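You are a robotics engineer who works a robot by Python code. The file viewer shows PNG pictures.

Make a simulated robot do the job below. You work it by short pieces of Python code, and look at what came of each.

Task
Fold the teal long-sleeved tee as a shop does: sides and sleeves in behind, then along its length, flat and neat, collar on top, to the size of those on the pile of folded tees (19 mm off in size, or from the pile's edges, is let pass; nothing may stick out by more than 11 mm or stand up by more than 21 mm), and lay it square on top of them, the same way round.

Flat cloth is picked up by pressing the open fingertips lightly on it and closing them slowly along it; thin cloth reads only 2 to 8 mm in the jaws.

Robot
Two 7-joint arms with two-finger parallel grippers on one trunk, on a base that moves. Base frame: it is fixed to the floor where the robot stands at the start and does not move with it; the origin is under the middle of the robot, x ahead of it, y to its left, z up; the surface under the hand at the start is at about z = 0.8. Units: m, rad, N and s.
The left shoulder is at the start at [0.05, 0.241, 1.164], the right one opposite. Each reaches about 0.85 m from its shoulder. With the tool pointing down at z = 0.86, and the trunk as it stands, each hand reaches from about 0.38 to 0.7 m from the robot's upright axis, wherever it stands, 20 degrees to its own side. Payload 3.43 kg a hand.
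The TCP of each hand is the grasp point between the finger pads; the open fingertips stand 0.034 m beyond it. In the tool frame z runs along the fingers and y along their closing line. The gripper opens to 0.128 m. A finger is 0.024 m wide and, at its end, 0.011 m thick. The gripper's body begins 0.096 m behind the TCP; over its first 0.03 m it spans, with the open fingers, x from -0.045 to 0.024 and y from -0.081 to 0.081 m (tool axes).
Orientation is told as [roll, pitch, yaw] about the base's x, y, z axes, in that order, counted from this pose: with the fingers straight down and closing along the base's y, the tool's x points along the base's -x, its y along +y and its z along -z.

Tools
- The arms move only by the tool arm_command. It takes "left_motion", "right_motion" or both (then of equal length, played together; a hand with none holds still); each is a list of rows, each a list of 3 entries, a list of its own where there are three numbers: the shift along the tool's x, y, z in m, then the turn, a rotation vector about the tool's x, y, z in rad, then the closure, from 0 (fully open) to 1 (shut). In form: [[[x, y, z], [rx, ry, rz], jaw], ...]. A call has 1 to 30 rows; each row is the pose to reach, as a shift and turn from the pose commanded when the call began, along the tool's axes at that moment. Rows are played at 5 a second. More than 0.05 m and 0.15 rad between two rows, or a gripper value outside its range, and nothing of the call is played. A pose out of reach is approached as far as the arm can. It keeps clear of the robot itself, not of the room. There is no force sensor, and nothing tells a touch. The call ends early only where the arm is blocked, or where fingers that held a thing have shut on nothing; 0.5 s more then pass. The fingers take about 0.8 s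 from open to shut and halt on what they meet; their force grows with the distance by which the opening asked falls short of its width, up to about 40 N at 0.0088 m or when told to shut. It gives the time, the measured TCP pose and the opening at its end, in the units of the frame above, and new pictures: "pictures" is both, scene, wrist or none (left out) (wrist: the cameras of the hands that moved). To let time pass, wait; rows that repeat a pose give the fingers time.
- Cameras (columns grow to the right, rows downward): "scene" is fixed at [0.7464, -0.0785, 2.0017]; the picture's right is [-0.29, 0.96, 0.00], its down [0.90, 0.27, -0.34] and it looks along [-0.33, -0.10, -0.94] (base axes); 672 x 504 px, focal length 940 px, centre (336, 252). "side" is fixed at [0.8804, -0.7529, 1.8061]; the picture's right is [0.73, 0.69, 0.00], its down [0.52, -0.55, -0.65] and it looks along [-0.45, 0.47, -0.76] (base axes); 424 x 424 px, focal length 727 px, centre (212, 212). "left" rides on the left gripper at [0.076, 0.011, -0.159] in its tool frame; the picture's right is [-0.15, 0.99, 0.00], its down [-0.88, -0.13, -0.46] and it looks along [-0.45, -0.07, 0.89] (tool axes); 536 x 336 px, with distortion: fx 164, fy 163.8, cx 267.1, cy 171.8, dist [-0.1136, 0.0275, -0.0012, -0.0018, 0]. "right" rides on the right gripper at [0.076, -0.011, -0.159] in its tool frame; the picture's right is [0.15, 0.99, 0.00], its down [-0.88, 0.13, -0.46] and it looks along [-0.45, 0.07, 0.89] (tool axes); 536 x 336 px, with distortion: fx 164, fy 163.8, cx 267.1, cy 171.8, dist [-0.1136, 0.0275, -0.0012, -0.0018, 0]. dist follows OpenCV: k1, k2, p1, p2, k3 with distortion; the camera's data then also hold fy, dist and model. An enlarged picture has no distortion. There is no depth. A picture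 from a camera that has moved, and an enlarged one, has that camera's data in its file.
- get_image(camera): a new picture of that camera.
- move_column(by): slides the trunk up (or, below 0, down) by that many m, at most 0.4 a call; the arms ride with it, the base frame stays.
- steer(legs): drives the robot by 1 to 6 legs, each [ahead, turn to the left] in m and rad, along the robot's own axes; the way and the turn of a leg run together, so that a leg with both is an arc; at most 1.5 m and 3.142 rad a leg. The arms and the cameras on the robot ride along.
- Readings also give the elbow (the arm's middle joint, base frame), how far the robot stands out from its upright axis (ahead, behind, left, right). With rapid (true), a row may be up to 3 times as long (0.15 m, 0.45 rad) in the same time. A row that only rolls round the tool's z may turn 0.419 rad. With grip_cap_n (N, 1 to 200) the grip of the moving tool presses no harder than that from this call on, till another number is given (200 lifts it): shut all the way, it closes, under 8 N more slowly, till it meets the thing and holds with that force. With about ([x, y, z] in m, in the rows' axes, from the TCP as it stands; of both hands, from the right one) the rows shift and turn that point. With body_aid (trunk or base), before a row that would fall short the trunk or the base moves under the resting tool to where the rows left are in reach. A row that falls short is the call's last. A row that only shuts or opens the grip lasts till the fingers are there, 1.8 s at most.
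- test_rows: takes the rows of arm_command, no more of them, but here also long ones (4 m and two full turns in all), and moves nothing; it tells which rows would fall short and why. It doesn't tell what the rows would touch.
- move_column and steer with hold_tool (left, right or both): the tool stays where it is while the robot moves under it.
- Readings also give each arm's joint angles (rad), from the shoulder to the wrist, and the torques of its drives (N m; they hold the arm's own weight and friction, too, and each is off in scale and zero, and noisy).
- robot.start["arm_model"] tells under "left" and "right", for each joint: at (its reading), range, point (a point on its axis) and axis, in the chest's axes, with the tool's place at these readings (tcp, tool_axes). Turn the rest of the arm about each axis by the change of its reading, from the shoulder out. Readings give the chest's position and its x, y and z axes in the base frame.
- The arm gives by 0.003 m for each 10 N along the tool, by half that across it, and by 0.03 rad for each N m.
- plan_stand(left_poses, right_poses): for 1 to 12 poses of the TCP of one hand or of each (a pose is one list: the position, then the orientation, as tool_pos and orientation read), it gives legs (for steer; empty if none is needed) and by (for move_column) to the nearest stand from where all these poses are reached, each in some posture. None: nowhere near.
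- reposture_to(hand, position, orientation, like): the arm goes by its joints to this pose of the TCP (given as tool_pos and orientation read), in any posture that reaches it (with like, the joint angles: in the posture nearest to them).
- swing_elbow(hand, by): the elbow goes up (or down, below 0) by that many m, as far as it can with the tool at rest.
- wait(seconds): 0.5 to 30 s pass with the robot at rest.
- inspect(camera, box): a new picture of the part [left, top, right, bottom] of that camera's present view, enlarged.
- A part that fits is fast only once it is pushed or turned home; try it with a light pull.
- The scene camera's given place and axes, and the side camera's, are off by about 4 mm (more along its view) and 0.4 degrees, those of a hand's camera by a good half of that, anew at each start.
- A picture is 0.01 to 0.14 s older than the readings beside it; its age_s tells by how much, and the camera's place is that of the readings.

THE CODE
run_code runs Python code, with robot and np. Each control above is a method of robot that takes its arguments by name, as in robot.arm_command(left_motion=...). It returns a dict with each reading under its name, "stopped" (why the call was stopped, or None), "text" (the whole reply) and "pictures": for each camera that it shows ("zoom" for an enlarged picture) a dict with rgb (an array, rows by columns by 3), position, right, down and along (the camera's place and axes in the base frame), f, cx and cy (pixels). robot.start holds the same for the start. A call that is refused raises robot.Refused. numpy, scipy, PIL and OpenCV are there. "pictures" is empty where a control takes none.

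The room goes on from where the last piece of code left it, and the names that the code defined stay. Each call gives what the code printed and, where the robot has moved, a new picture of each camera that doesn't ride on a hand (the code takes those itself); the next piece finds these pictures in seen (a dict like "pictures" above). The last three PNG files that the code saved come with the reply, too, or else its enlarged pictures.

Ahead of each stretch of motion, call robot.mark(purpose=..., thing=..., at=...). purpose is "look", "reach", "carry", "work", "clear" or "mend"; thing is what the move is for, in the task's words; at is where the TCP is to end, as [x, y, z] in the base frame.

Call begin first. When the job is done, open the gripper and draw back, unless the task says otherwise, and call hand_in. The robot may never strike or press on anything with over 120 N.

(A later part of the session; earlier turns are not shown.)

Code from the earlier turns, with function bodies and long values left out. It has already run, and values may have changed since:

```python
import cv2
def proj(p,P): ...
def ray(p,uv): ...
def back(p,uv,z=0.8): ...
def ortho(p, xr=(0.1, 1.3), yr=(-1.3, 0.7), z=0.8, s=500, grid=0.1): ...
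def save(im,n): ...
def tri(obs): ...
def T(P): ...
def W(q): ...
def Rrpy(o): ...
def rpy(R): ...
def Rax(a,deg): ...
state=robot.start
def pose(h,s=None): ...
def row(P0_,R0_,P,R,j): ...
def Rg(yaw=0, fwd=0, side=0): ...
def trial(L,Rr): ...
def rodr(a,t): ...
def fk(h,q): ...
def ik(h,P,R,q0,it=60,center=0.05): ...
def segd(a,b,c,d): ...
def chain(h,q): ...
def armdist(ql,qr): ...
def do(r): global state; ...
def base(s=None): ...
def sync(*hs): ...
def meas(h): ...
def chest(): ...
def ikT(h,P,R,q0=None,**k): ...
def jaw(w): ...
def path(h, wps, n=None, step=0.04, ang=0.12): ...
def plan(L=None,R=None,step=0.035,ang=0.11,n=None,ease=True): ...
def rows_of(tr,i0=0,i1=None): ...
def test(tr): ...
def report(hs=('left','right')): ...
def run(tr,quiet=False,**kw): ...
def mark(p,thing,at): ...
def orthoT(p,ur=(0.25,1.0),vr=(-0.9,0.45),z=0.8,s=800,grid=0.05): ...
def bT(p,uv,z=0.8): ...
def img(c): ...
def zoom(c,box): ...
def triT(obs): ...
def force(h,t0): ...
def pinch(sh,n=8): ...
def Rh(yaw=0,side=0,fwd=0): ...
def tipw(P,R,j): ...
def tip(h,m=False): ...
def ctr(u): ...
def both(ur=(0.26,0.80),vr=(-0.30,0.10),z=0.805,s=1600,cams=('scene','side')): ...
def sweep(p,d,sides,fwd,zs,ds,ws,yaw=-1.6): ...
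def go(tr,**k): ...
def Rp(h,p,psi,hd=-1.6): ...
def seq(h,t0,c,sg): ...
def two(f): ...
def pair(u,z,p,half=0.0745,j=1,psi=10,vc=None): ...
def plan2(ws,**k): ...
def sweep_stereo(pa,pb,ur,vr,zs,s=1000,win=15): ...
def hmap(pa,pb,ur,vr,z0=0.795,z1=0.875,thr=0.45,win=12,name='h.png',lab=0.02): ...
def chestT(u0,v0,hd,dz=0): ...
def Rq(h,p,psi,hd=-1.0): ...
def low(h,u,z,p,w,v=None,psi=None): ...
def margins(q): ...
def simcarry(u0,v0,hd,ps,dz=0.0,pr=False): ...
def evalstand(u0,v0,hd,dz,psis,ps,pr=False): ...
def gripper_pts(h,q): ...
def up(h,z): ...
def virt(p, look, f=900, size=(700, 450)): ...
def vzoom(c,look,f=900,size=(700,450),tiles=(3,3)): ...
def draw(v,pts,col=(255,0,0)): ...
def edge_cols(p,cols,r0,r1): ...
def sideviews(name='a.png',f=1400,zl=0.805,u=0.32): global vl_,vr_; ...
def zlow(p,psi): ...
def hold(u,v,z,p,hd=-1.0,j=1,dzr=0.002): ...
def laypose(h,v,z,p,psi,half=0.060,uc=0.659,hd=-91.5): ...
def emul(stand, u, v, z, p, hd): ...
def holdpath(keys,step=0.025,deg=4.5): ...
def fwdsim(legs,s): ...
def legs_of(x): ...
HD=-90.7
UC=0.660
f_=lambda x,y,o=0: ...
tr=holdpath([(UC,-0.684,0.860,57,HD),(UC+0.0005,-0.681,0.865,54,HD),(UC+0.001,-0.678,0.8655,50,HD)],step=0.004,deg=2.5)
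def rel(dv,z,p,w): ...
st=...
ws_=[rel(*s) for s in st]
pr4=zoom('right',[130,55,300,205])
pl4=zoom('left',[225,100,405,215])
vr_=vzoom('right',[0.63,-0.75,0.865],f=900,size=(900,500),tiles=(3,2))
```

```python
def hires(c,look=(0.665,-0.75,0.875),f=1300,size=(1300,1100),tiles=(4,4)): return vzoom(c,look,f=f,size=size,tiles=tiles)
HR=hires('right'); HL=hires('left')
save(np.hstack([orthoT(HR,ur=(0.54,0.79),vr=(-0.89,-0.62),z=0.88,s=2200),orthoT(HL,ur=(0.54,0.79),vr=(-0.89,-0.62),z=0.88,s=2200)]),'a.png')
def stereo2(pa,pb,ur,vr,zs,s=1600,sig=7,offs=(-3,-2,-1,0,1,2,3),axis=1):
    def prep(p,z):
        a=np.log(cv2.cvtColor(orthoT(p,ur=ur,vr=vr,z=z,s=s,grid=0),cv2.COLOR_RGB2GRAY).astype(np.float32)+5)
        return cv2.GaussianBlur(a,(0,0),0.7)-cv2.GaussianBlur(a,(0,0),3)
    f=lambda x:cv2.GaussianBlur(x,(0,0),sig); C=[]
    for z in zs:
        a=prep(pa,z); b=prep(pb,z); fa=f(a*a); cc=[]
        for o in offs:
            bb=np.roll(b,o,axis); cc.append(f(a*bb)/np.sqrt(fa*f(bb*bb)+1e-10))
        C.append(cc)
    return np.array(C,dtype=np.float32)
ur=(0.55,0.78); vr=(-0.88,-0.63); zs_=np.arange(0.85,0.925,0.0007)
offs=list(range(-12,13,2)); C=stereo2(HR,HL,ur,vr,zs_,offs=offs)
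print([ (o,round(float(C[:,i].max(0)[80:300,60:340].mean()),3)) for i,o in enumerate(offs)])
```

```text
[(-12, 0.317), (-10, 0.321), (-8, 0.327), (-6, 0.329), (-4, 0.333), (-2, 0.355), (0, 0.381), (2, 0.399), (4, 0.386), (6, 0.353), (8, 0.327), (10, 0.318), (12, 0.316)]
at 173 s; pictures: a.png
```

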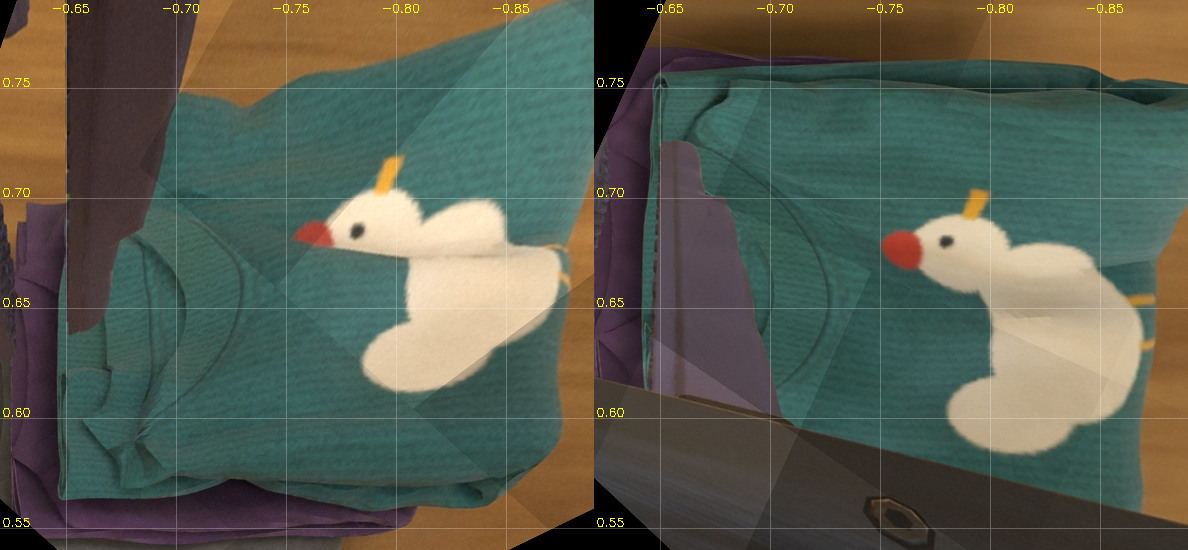

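```python
RLp=Rq('left',58,18,HD); RRp=Rq('right',65,30,HD)
def pp(ul,vl,zl,ur_,vr__,zr_,j=1): return tipw([ul,vl,zl],RLp,j),tipw([ur_,vr__,zr_],RRp,j)
tr=plan2([pp(0.728,-0.72,0.945,0.60,-0.72,0.94),pp(0.735,-0.82,0.94,0.605,-0.82,0.93),pp(0.737,-0.838,0.915,0.605,-0.838,0.905),pp(0.737,-0.838,0.886,0.605,-0.838,0.882)],step=0.028)
mark('work','fold of the teal tee, pressed flat',tr['left'][-1][0]); go(tr)
pr4=zoom('right',[200,80,380,215]); pl4=zoom('left',[150,100,340,215]); save(cv2.resize(np.vstack([pr4['rgb'],pl4['rgb']]),None,fx=1.6,fy=1.6,interpolation=cv2.INTER_CUBIC),'a.png')
```

```text
left at [ 0.7262 -0.8213  0.9144] err mm [-0.5 -0.6  1. ] ang 0.003 w 0.0 q [1.121, -0.166, -0.798, 0.885, 0.679, -1.197, -2.063]
right at [ 0.5886 -0.8249  0.9103] err mm [0.4 0.4 1.6] ang 0.002 w 0.0 q [1.754, 0.48, -2.0, 1.953, 0.944, -1.417, 1.239]
at 175 s; pictures: scene, side, a.png
```

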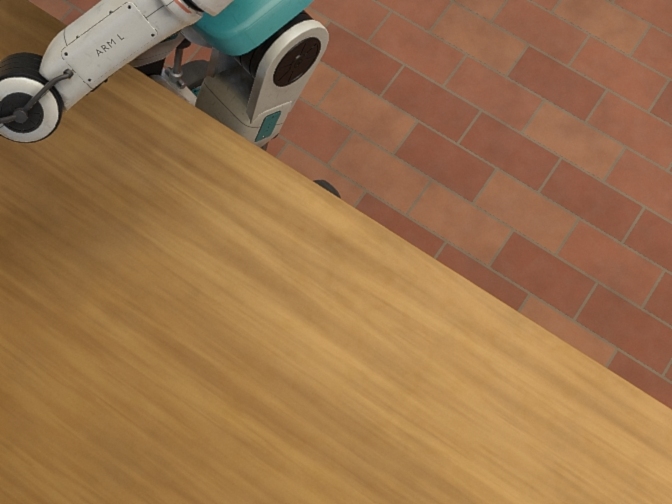

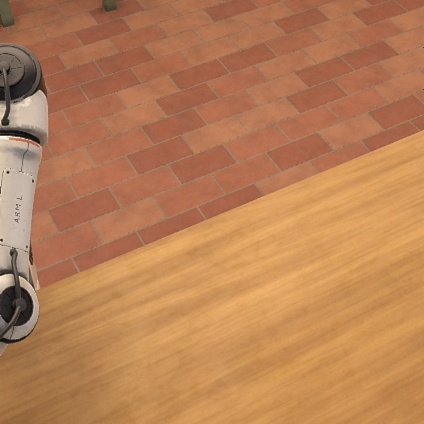

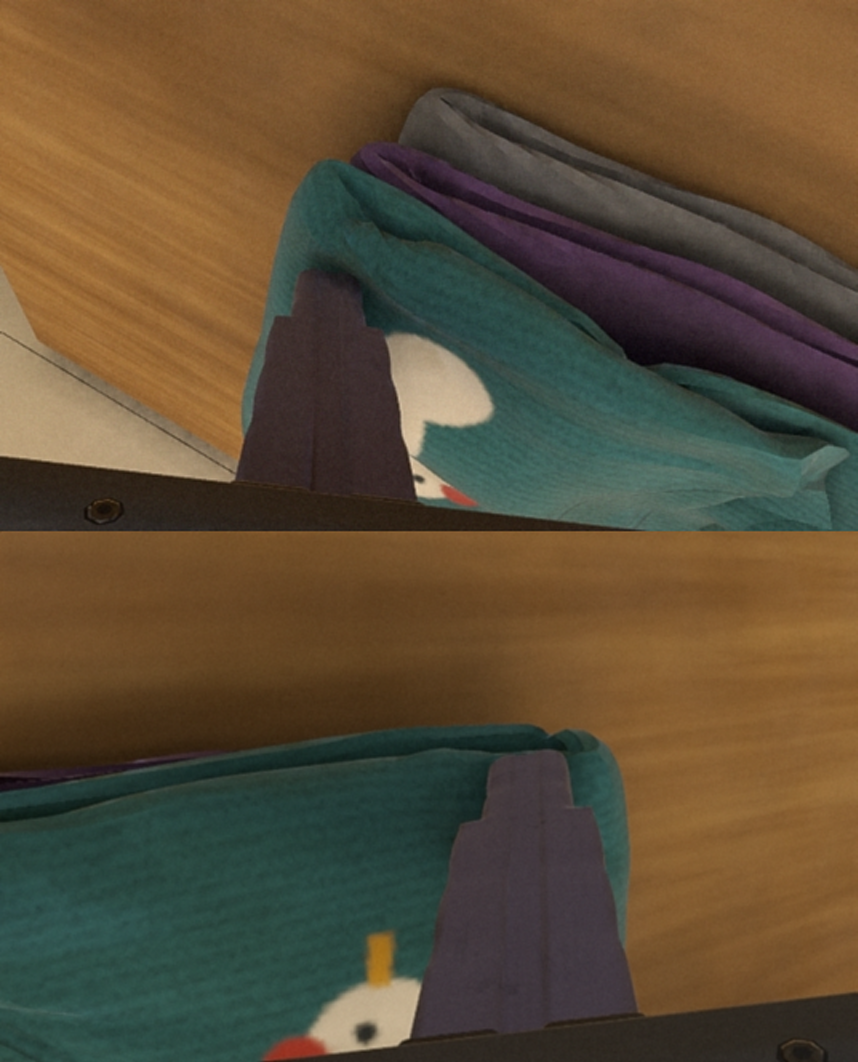

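```python
ws_=[pp(0.737,-0.838,zl,0.605,-0.838,zr_) for zl,zr_ in ((0.880,0.878),(0.875,0.875))]
go({'left':[w[0] for w in ws_],'right':[w[1] for w in ws_]})
pr4=zoom('right',[200,80,380,215]); pl4=zoom('left',[150,100,340,215]); save(np.vstack([pr4['rgb'],pl4['rgb']]),'a.png')
print(state['left_joint torques'],state['right_joint torques'])
```

```text
left at [ 0.7262 -0.8209  0.9071] err mm [-0.5 -0.2  4.7] ang 0.008 w 0.0 q [1.107, -0.162, -0.801, 0.885, 0.677, -1.178, -2.068]
right at [ 0.5888 -0.8249  0.9057] err mm [0.6 0.5 4. ] ang 0.007 w 0.0 q [1.759, 0.469, -2.026, 1.951, 0.934, -1.403, 1.262]
[13.24, -2.89, 1.29, 4.15, -0.21, -0.28, 0.04] [10.04, -0.45, 3.83, 0.69, 0.39, 0.22, 0.07]
at 178 s; pictures: scene, side, a.png
```

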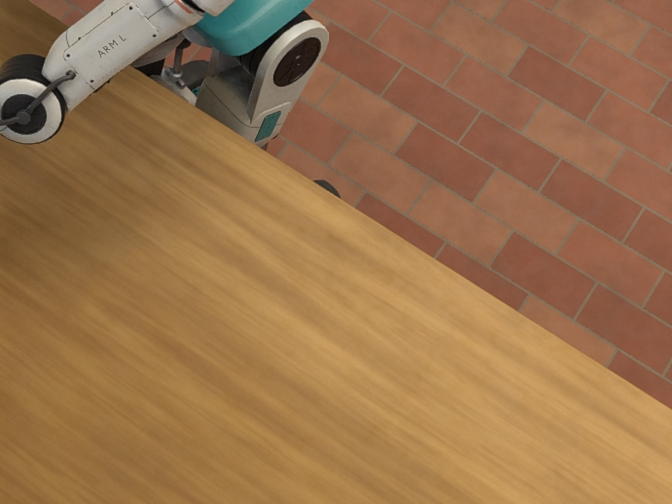

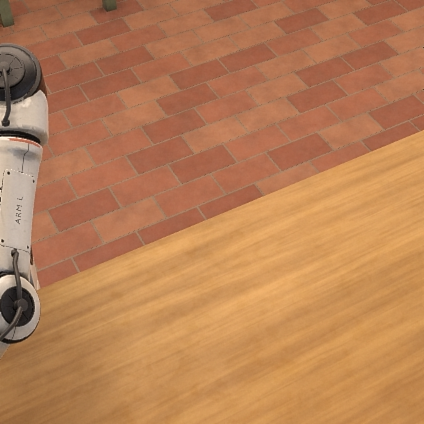

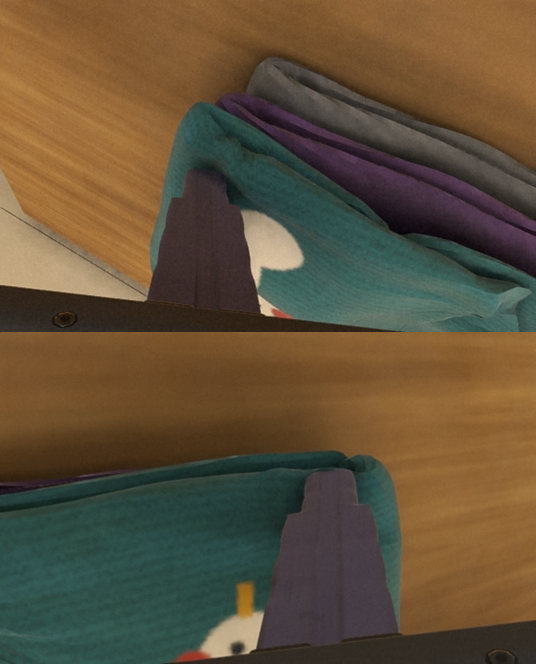

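```python
RLv=Rq('left',62,12,HD); RRv=Rq('right',62,26,HD)
tr=plan2([pp(0.737,-0.836,0.90,0.605,-0.836,0.90),pp(0.735,-0.81,0.945,0.603,-0.81,0.94),(tipw([0.728,-0.68,0.965],RLv,1),tipw([0.598,-0.68,0.96],RRv,1))],step=0.028)
mark('clear','folded teal tee',tr['left'][-1][0]); go(tr)
HR=hires('right'); HL=hires('left')
save(np.hstack([orthoT(HR,ur=(0.54,0.79),vr=(-0.89,-0.62),z=0.88,s=2200),orthoT(HL,ur=(0.54,0.79),vr=(-0.89,-0.62),z=0.88,s=2200)]),'a.png')
save(np.hstack([cv2.resize(HR['rgb'],None,fx=0.55,fy=0.55,interpolation=cv2.INTER_AREA),cv2.resize(HL['rgb'],None,fx=0.55,fy=0.55,interpolation=cv2.INTER_AREA)]),'b.png')
print(T(HR['position']),T(HL['position']))
```

```text
left at [ 0.721  -0.6643  0.9945] err mm [-0.1  0.   0.1] ang 0.004 w 0.0 q [1.112, 0.192, -0.644, 1.367, 0.918, -1.651, -2.096]
right at [ 0.5833 -0.6651  0.9877] err mm [0.  0.4 0.7] ang 0.002 w 0.0 q [1.861, -0.012, -1.803, 1.682, 1.3, -1.686, 1.297]
[ 0.4448 -0.6233  1.0887] [ 0.7643 -0.5941  1.1526]
at 181 s; pictures: scene, side, a.png, b.png
```

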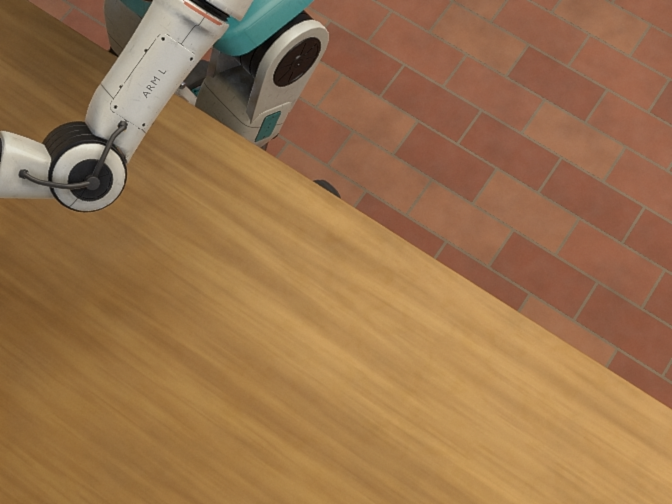

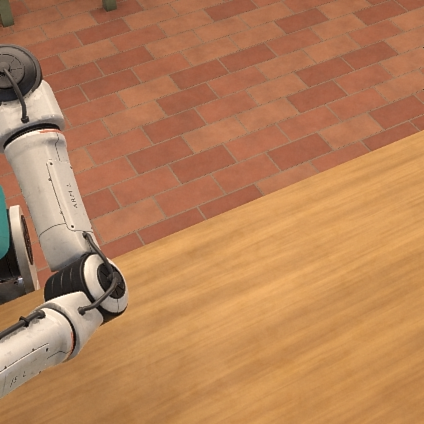

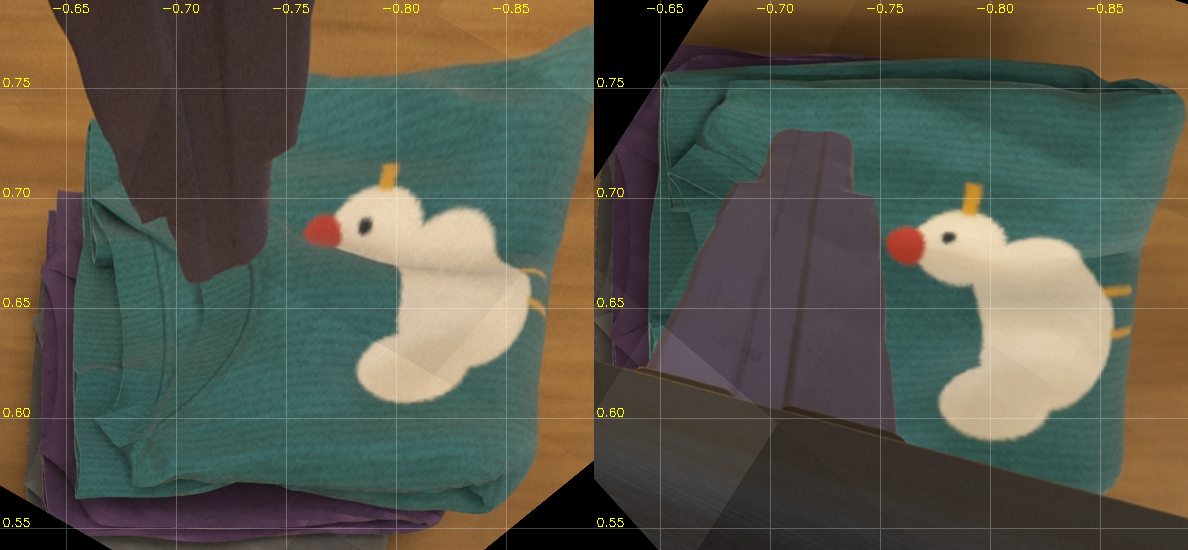

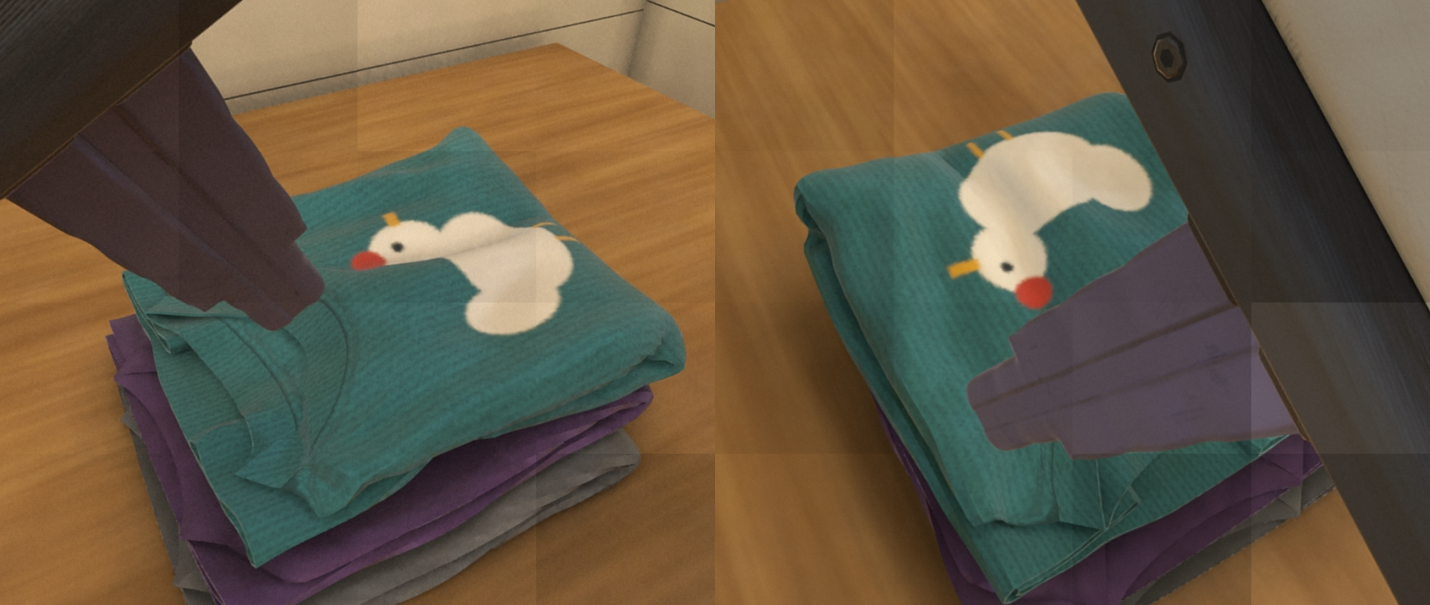

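```python
g=lambda x,y,o=0:((x-o)/0.55,y/0.55)
for n,a,b in [('far corner',(465,128),(798,184)),('beak',(389,213),(949,271)),('eye',(398,247),(1007,267)),('foot1',(537,224),(982,156)),('foot2',(563,237),(1013,139)),('far hem corner',(124,274),(1012,597)),('far collar tip',(148,315),(1102,528))]:
    print(n,triT([(HR,g(*a)),(HL,g(*b,715))]))
def outline(p,z,name):
    return orthoT(p,ur=(0.54,0.79),vr=(-0.89,-0.62),z=z,s=2200)
save(np.hstack([outline(HR,0.89,''),outline(HL,0.89,'')]),'a.png')
```

```text
far corner (array([ 0.7475, -0.8689,  0.8969]), np.float64(0.0014))
beak (array([ 0.7072, -0.7916,  0.8856]), np.float64(0.0017))
eye (array([ 0.6825, -0.7813,  0.8829]), np.float64(0.002))
foot1 (array([ 0.659 , -0.8482,  0.8872]), np.float64(0.0024))
foot2 (array([ 0.6406, -0.8476,  0.8904]), np.float64(0.0026))
far hem corner (array([ 0.7529, -0.6594,  0.865 ]), np.float64(0.0045))
far collar tip (array([ 0.7105, -0.6605,  0.8696]), np.float64(0.0034))
at 181 s; pictures: a.png
```

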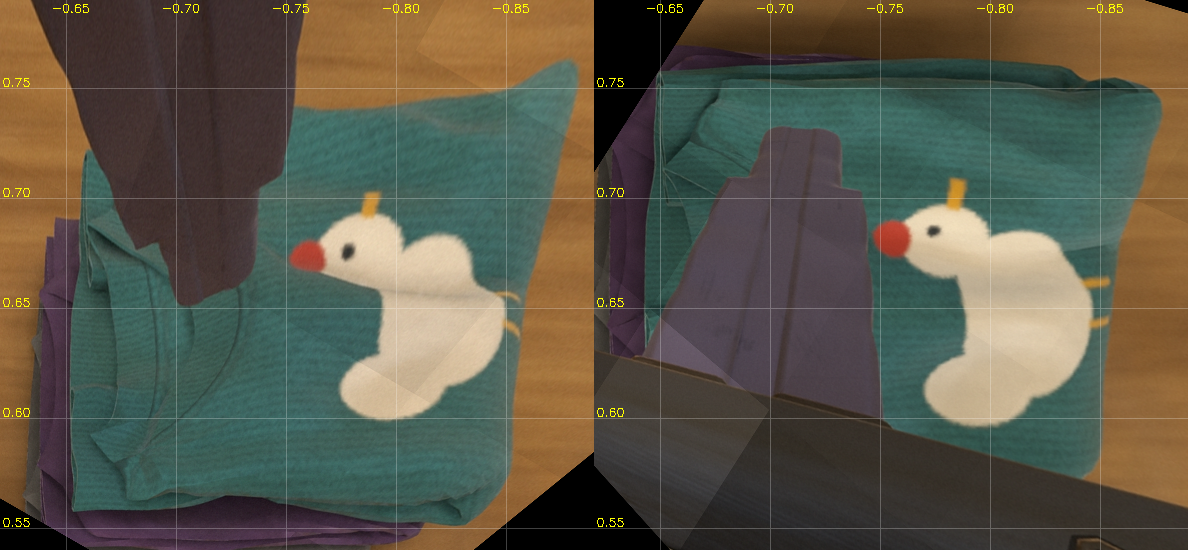

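```python
RRe=Rq('right',72,22,HD)
Lw=[tipw([0.735,-0.65,0.96],RLv,1),tipw([0.74,-0.635,0.955],Rq('left',65,12,HD),1),tipw([0.74,-0.635,0.955],Rq('left',65,12,HD),1)]
Rw=[tipw([0.615,-0.79,0.965],Rq('right',66,24,HD),1),tipw([0.69,-0.885,0.95],RRe,1),tipw([0.733,-0.903,0.90],RRe,1)]
tr=plan(L=Lw,R=Rw,step=0.03)
mark('reach','fold corner of the teal tee',Rw[-1][0]); go(tr)
vr_=vzoom('right',[0.69,-0.84,0.865],f=900,size=(900,700),tiles=(3,3)); save(vr_['rgb'],'a.png'); print(T(vr_['position']))
HL=hires('left'); save(orthoT(HL,ur=(0.54,0.79),vr=(-0.91,-0.60),z=0.86,s=2200),'b.png')
A=img('right'); save(cv2.resize(A['rgb'],None,fx=2,fy=2,interpolation=cv2.INTER_CUBIC),'c.png')
```

```text
left at [ 0.7333 -0.6208  0.9859] err mm [0.2 0.  0.8] ang 0.004 w 0.0 q [1.098, 0.276, -0.63, 1.389, 0.942, -1.686, -2.152]
right at [ 0.7207 -0.8926  0.9306] err mm [0.3 0.5 0.6] ang 0.003 w 0.0 q [1.676, 0.365, -1.84, 1.194, 1.265, -1.243, 0.607]
[ 0.5899 -0.866   1.046 ]
at 183 s; pictures: scene, side, a.png, b.png, c.png
```

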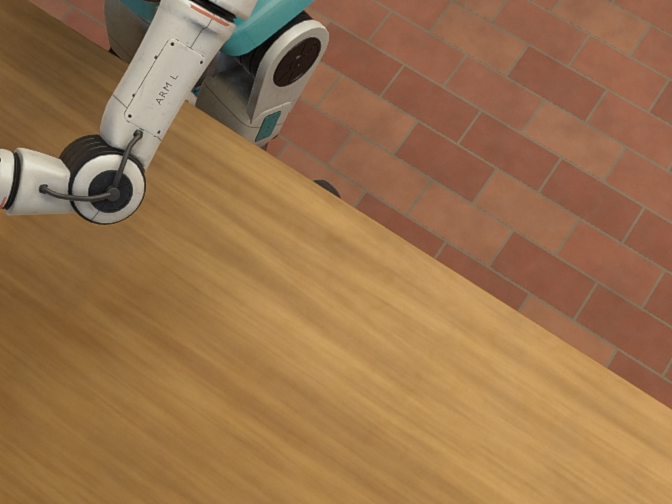

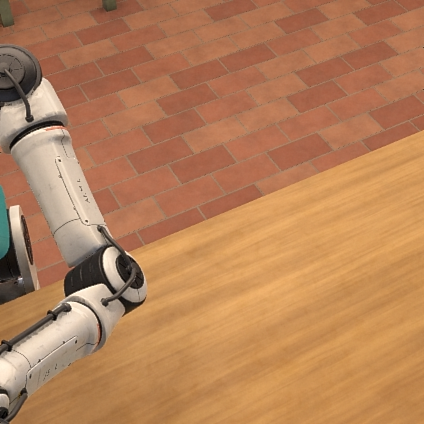

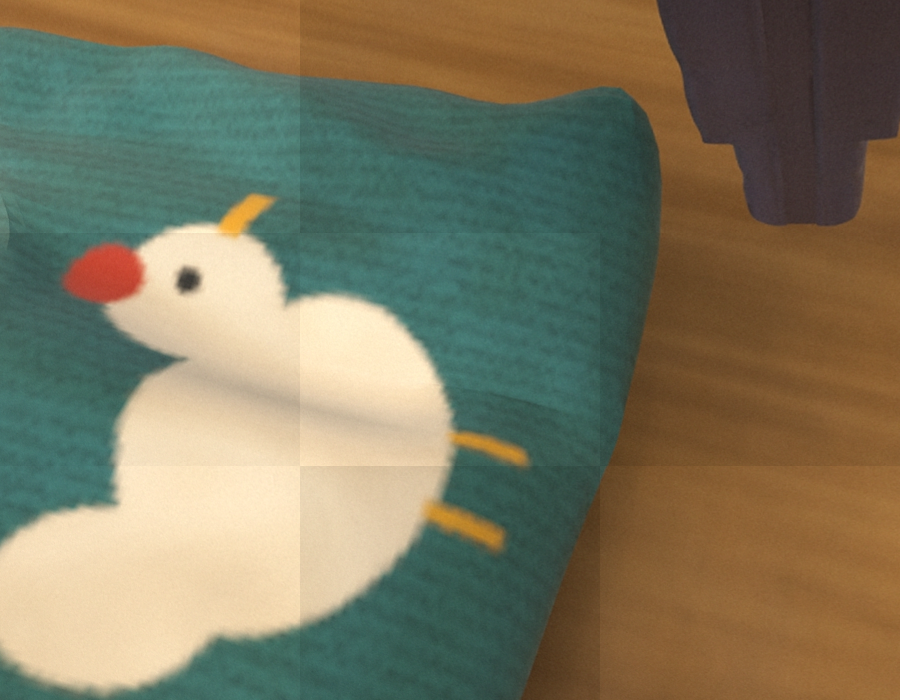

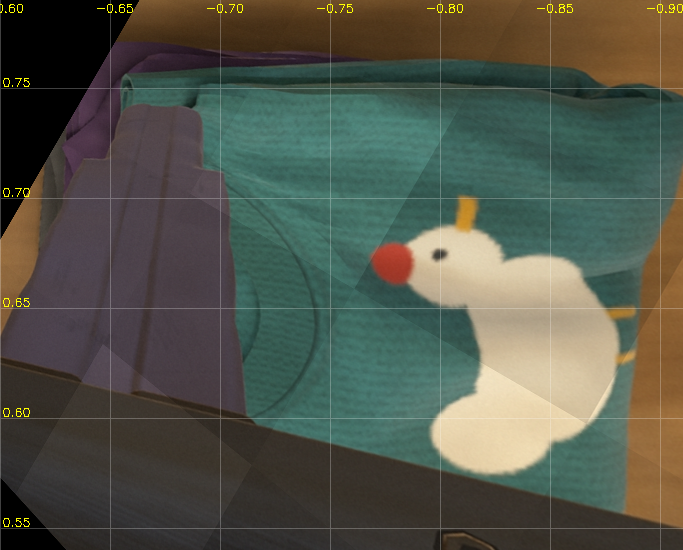

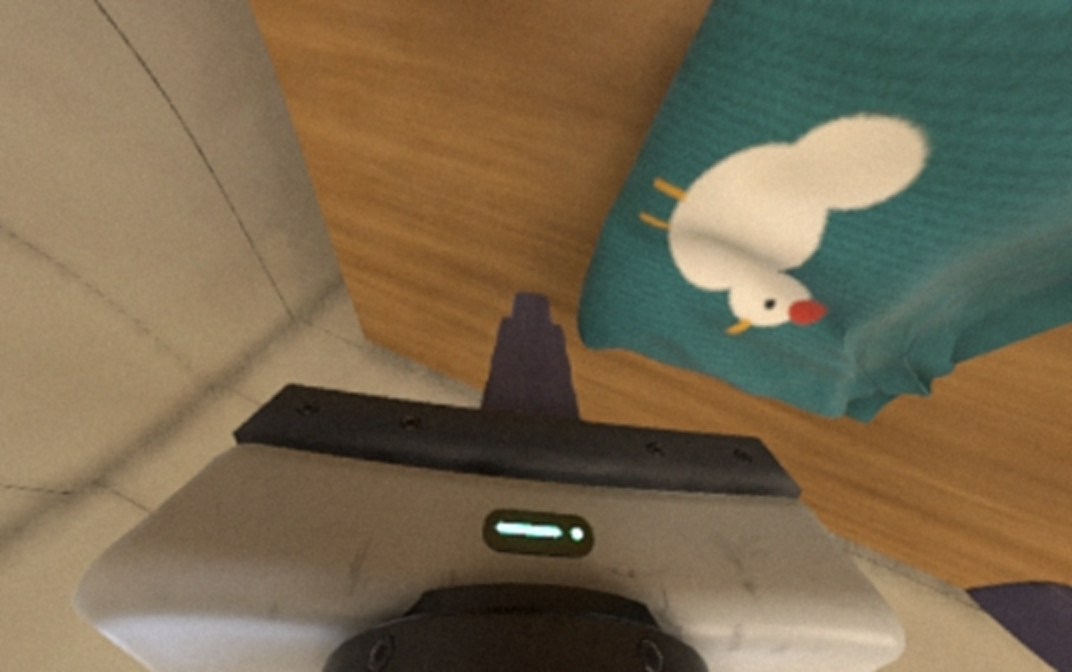

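```python
print(bT(vr_,[[640,105],[661,180],[645,320],[615,450],[560,600],[525,695]],0.877))
print(bT(A,[[335,50],[356,2]],0.877))
save(orthoT(A,ur=(0.54,0.79),vr=(-0.91,-0.60),z=0.877,s=2200),'b.png')
```

```text
[[ 0.7656 -0.8707  0.877 ]
 [ 0.7422 -0.8793  0.877 ]
 [ 0.7015 -0.8814  0.877 ]
 [ 0.6691 -0.8801  0.877 ]
 [ 0.6365 -0.8751  0.877 ]
 [ 0.6185 -0.8723  0.877 ]]
[[ 0.6114 -0.868   0.877 ]
 [ 0.5812 -0.865   0.877 ]]
at 183 s; pictures: b.png
```

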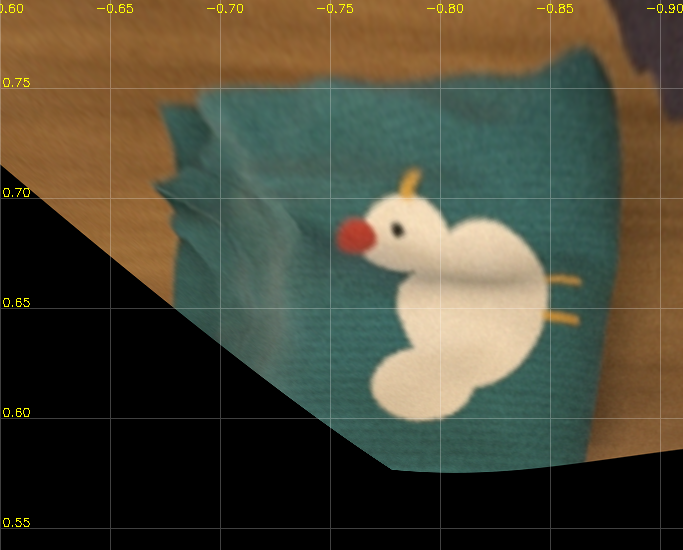

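```python
RRe=Rq('right',78,20,HD)
tr=plan(R=[tipw([0.722,-0.903,0.875],RRe,1),tipw([0.718,-0.896,0.864],RRe,1)],step=0.014)
t2={'right':[tipw([0.718,v,0.864],RRe,1) for v in (-0.891,-0.886,-0.881,-0.876,-0.872)]}
tr['right']+=t2['right']
mark('work','folded teal tee, squared on the pile',tr['right'][-1][0]); go(tr)
A=img('right'); B=img('left')
save(np.hstack([orthoT(A,ur=(0.54,0.79),vr=(-0.91,-0.60),z=0.877,s=2000),orthoT(hires('left'),ur=(0.54,0.79),vr=(-0.91,-0.60),z=0.86,s=2000)]),'b.png')
```

```text
right at [ 0.7068 -0.8654  0.8957] err mm [ 0.3 -0.1  0.4] ang 0.003 w 0.0 q [1.618, 0.374, -1.827, 1.222, 1.311, -1.196, 0.649]
at 186 s; pictures: scene, side, b.png
```

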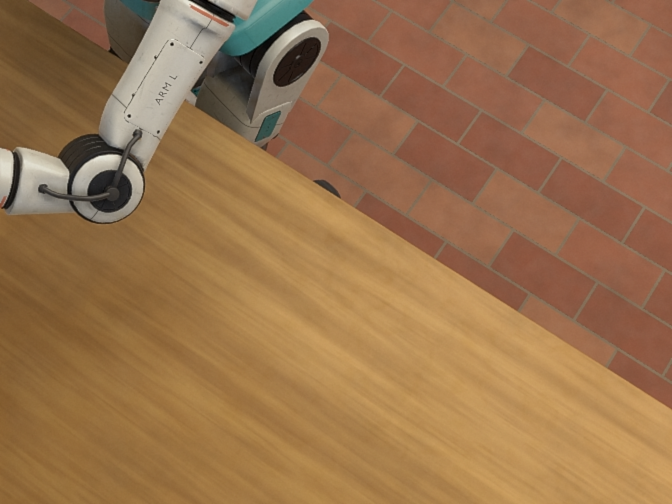

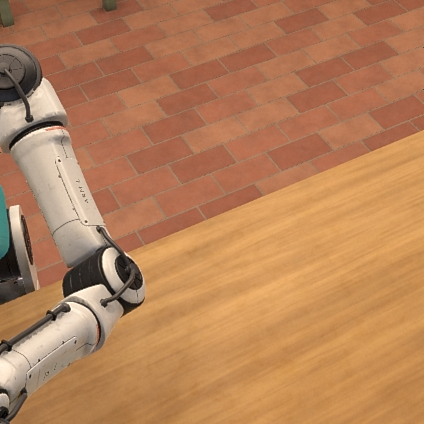

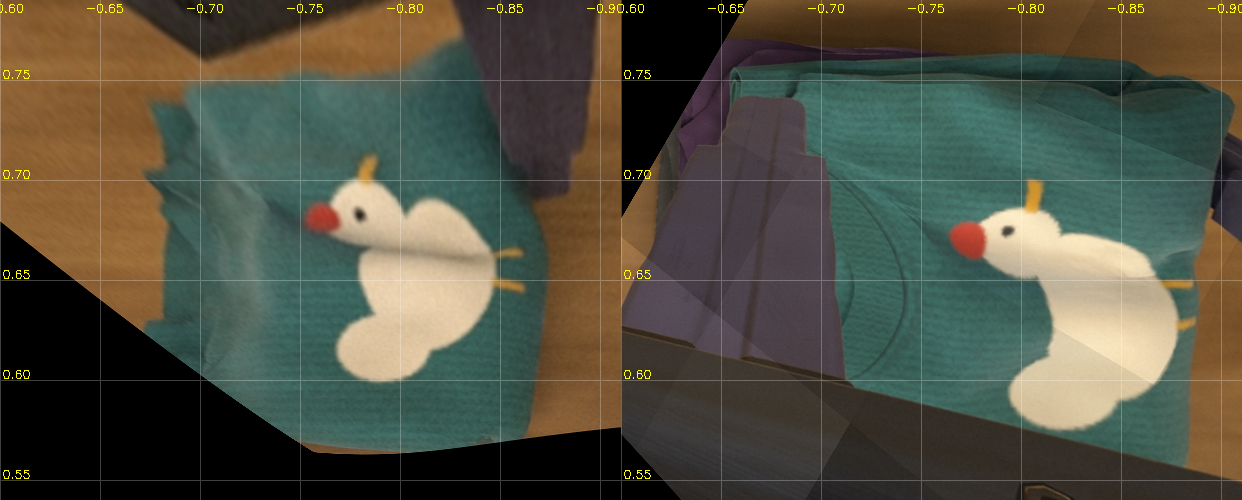

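```python
RLd=Rq('left',72,10,HD)
tr=plan(L=[tipw([0.741,-0.664,0.90],RLd,1),tipw([0.741,-0.669,0.868],RLd,1)],step=0.025)
tr['left']+=[tipw([0.741,-0.669,0.8615],RLd,1)]
mark('work','folded teal tee, squared on the pile',tr['left'][-1][0]); go(tr)
pl5=zoom('left',[190,100,360,200]); save(pl5['rgb'],'a.png')
```

```text
left at [ 0.7355 -0.6584  0.8967] err mm [0.2 0.2 3.4] ang 0.005 w 0.0 q [1.066, 0.145, -0.764, 1.164, 0.822, -1.567, -2.196]
at 187 s; pictures: scene, side, a.png
```

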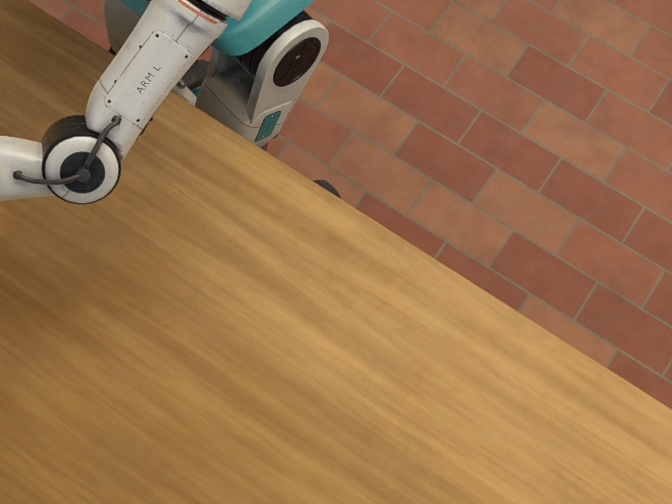

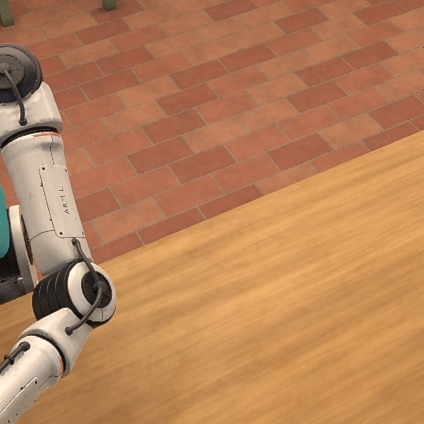

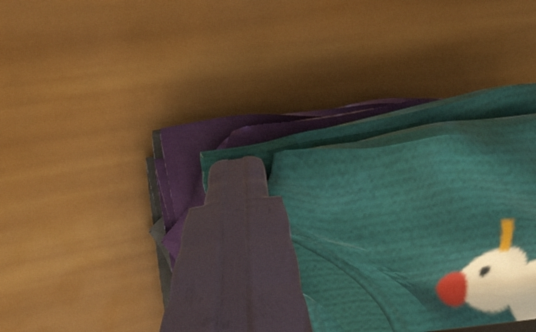

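```python
ds=[0,0.003,0.007,0.011,0.014]
tr={'left':[tipw([0.741+d*0.15,-0.669+d,0.863],RLd,1) for d in ds],'right':[tipw([0.718,-0.872+d*0.2,0.864],RRe,1) for d in ds]}
go(tr)
pl6=zoom('left',[190,100,360,200]); save(np.vstack([pl5['rgb'],pl6['rgb']]),'a.png')
A=img('right')
save(np.hstack([orthoT(A,ur=(0.54,0.79),vr=(-0.91,-0.60),z=0.877,s=2000),orthoT(hires('left'),ur=(0.54,0.79),vr=(-0.91,-0.60),z=0.86,s=2000)]),'b.png')
print(bT(pl5,[[153,132]],0.83),bT(pl6,[[153,132]],0.83))
```

```text
left at [ 0.737  -0.6447  0.8951] err mm [-0.3 -0.2  0.3] ang 0.003 w 0.0 q [1.052, 0.18, -0.754, 1.197, 0.834, -1.576, -2.204]
right at [ 0.7063 -0.8619  0.8961] err mm [-0.1  0.5  0.8] ang 0.003 w 0.0 q [1.62, 0.37, -1.826, 1.229, 1.309, -1.199, 0.658]
[[ 0.7695 -0.6411  0.83  ]] [[ 0.7707 -0.6272  0.83  ]]
at 188 s; pictures: scene, side, a.png, b.png
```

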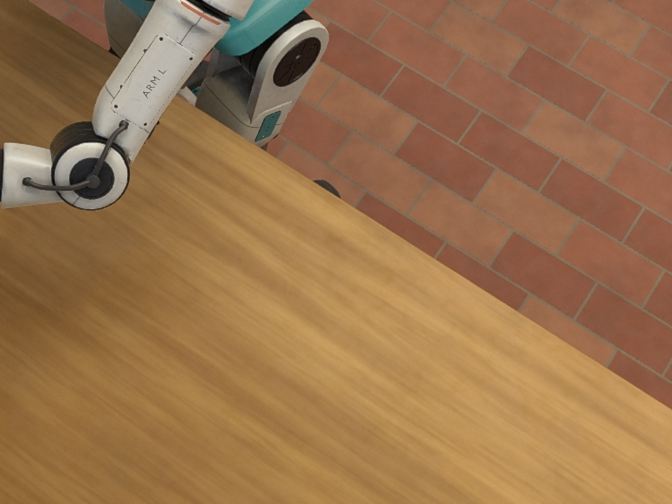

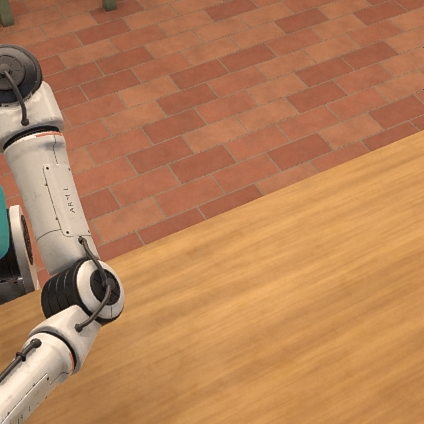

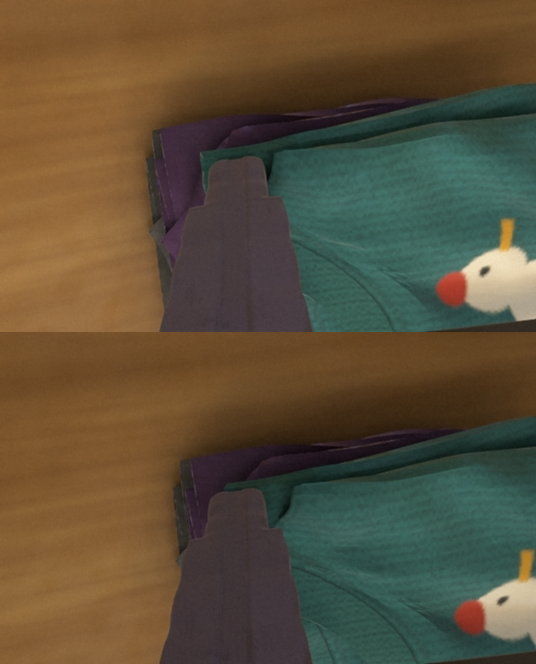

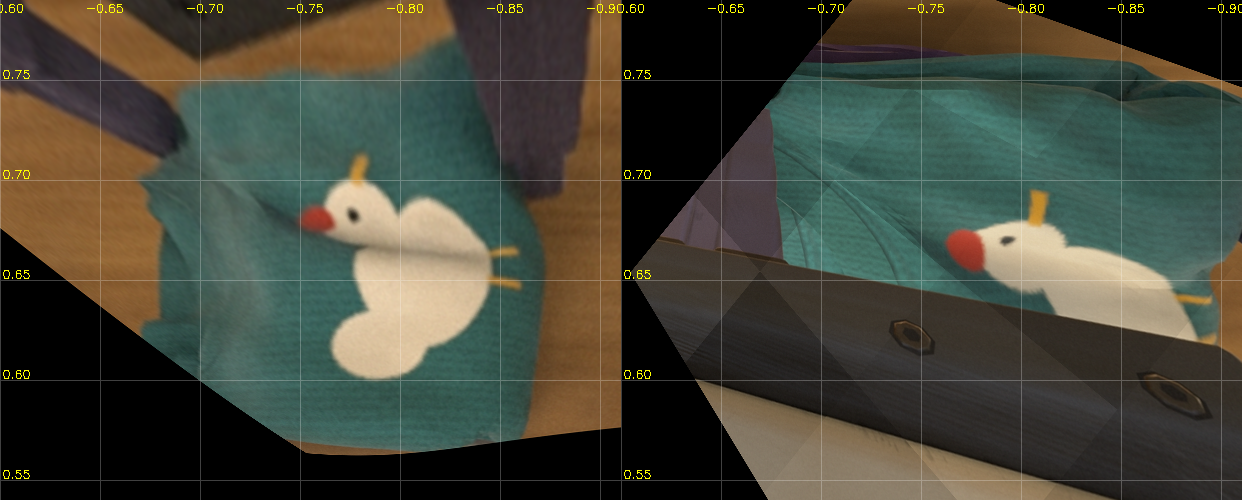

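```python
RRd=Rq('right',72,24,HD)
Rw=[tipw([0.717,-0.888,0.875],RRe,1),tipw([0.70,-0.885,0.935],RRe,1),tipw([0.635,-0.80,0.95],Rq('right',75,22,HD),1)]
Lw=[tipw([0.743,-0.655,0.870],RLd,1),tipw([0.742,-0.66,0.875],RLd,1),tipw([0.742,-0.664,0.875],RLd,1)]
mark('reach','hem corners of the folded teal tee',[0.575,-0.66,0.895]); go(plan(L=Lw,R=Rw,step=0.028))
A=img('right'); Ha=vzoom('right',[0.66,-0.77,0.87],f=800,size=(1100,900),tiles=(3,3)); print(T(A['position']))
save(orthoT(Ha,ur=(0.54,0.79),vr=(-0.91,-0.60),z=0.877,s=2200),'a.png')
Rw=[tipw([0.595,-0.70,0.925],RRd,1),tipw([0.588,-0.668,0.885],RRd,1)]
go(plan(R=Rw,step=0.03))
pr5=zoom('right',[150,70,350,200]); pl5=zoom('left',[190,100,360,200]); save(np.vstack([pr5['rgb'],pl5['rgb']]),'b.png')
save(np.hstack([orthoT(p,ur=(0.54,0.79),vr=(-0.76,-0.60),z=0.857,s=3000) for p in (pr5,pl5)]),'c.png')
```

```text
left at [ 0.7363 -0.6538  0.9075] err mm [ 0.1 -0.2  0.7] ang 0.003 w 0.0 q [1.082, 0.157, -0.756, 1.178, 0.836, -1.593, -2.192]
right at [ 0.6228 -0.7916  0.9813] err mm [0.4 0.1 0.8] ang 0.006 w 0.0 q [1.826, 0.424, -1.796, 1.707, 1.318, -1.433, 1.009]
[ 0.4911 -0.7715  1.0974]
right at [ 0.5742 -0.6575  0.9149] err mm [-0.1  0.7  0.4] ang 0.003 w 0.0 q [1.724, 0.058, -1.85, 1.742, 1.213, -1.518, 1.405]
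at 192 s; pictures: scene, side, a.png, b.png, c.png
```

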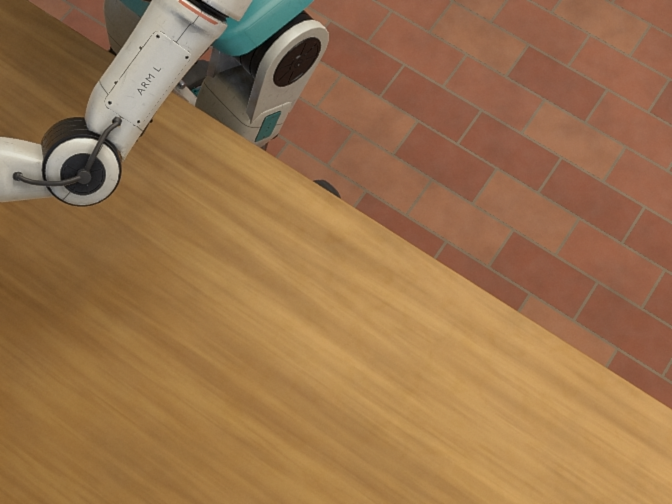

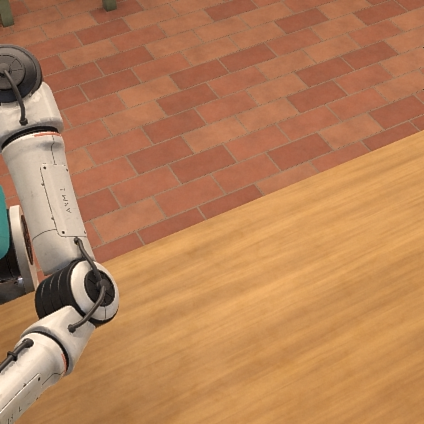

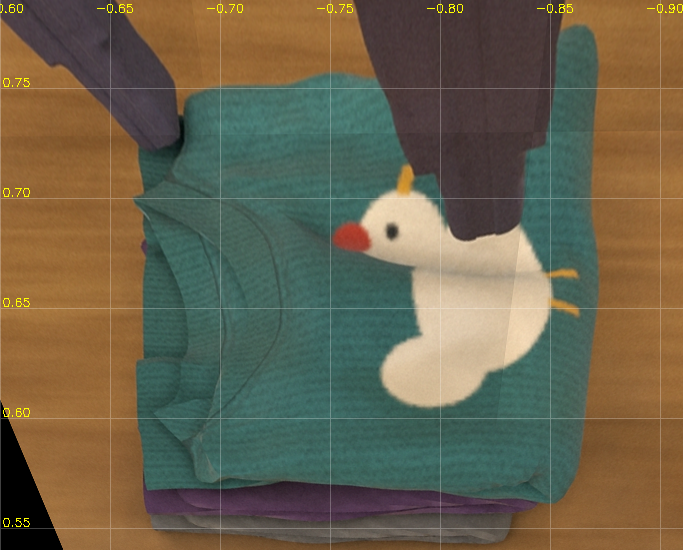

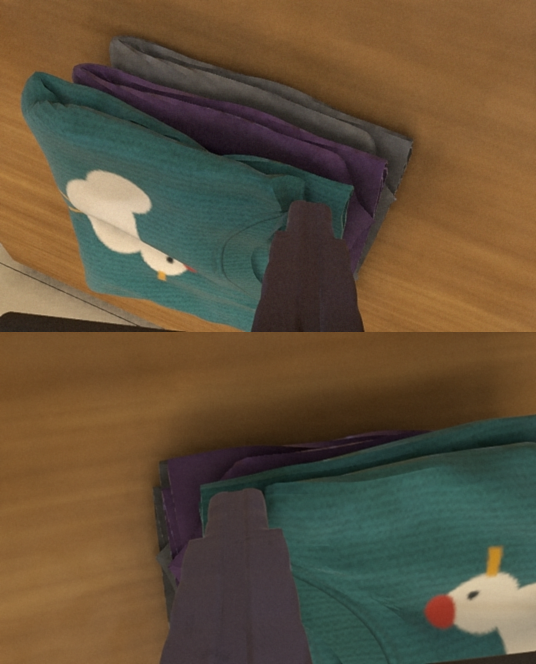

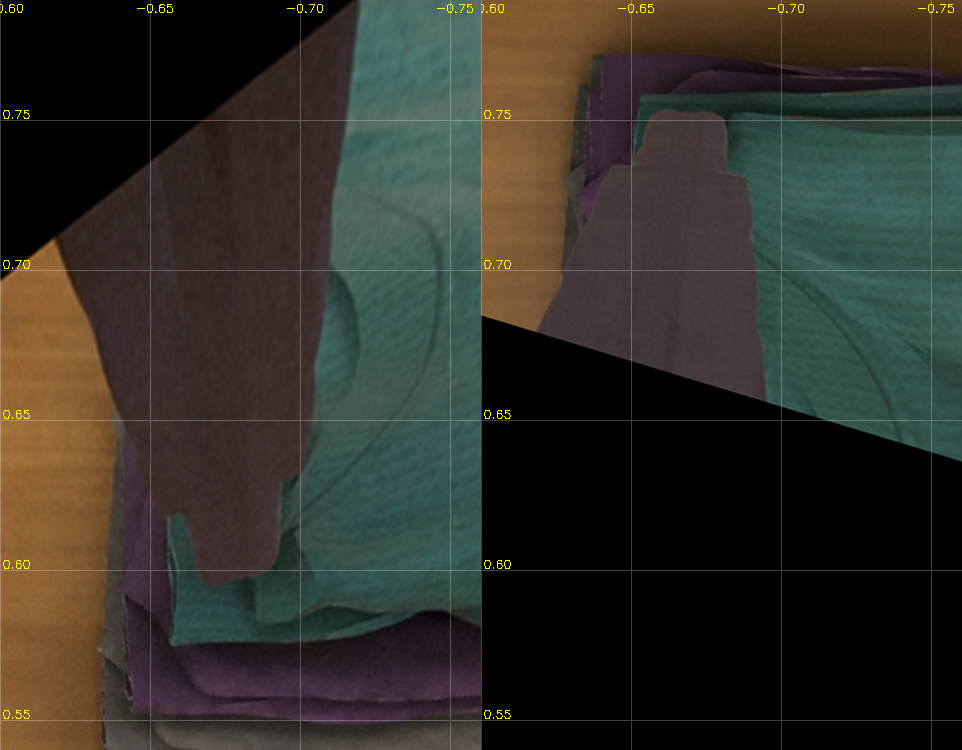

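```python
tr={'left':[tipw([0.742,-0.667,z],RLd,1) for z in (0.871,0.865,0.8612)],'right':[tipw([0.594,-0.672,z],RRd,1) for z in (0.876,0.868,0.8632)]}
mark('work','folded teal tee, squared on the pile',[0.58,-0.65,0.893]); go(tr)
pr5=zoom('right',[150,70,350,200]); pl5=zoom('left',[190,100,360,200])
ds=[0.002,0.005,0.009,0.0125]
tr={'left':[tipw([0.742+d*0.15,-0.667+d,0.8612],RLd,1) for d in ds],'right':[tipw([0.594,-0.672+d,0.8632],RRd,1) for d in ds]}
go(tr)
pr6=zoom('right',[150,70,350,200]); pl6=zoom('left',[190,100,360,200])
save(np.vstack([np.hstack([orthoT(p,ur=(0.54,0.79),vr=(-0.78,-0.60),z=0.857,s=2000) for p in ps]) for ps in ((pr5,pl5),(pr6,pl6))]),'c.png')
```

```text
left at [ 0.7362 -0.6566  0.8964] err mm [-0.  -0.1  3.4] ang 0.006 w 0.0 q [1.068, 0.15, -0.764, 1.164, 0.826, -1.566, -2.199]
right at [ 0.5804 -0.6617  0.8956] err mm [0.1 0.5 2.9] ang 0.005 w 0.0 q [1.684, 0.059, -1.88, 1.716, 1.168, -1.489, 1.401]
left at [ 0.7368 -0.6451  0.8949] err mm [-1.3 -1.   1.9] ang 0.005 w 0.0 q [1.052, 0.182, -0.754, 1.197, 0.838, -1.574, -2.204]
right at [ 0.581  -0.6513  0.8955] err mm [ 0.7 -1.6  2.8] ang 0.008 w 0.0 q [1.679, 0.021, -1.874, 1.688, 1.171, -1.503, 1.408]
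at 195 s; pictures: scene, side, c.png
```

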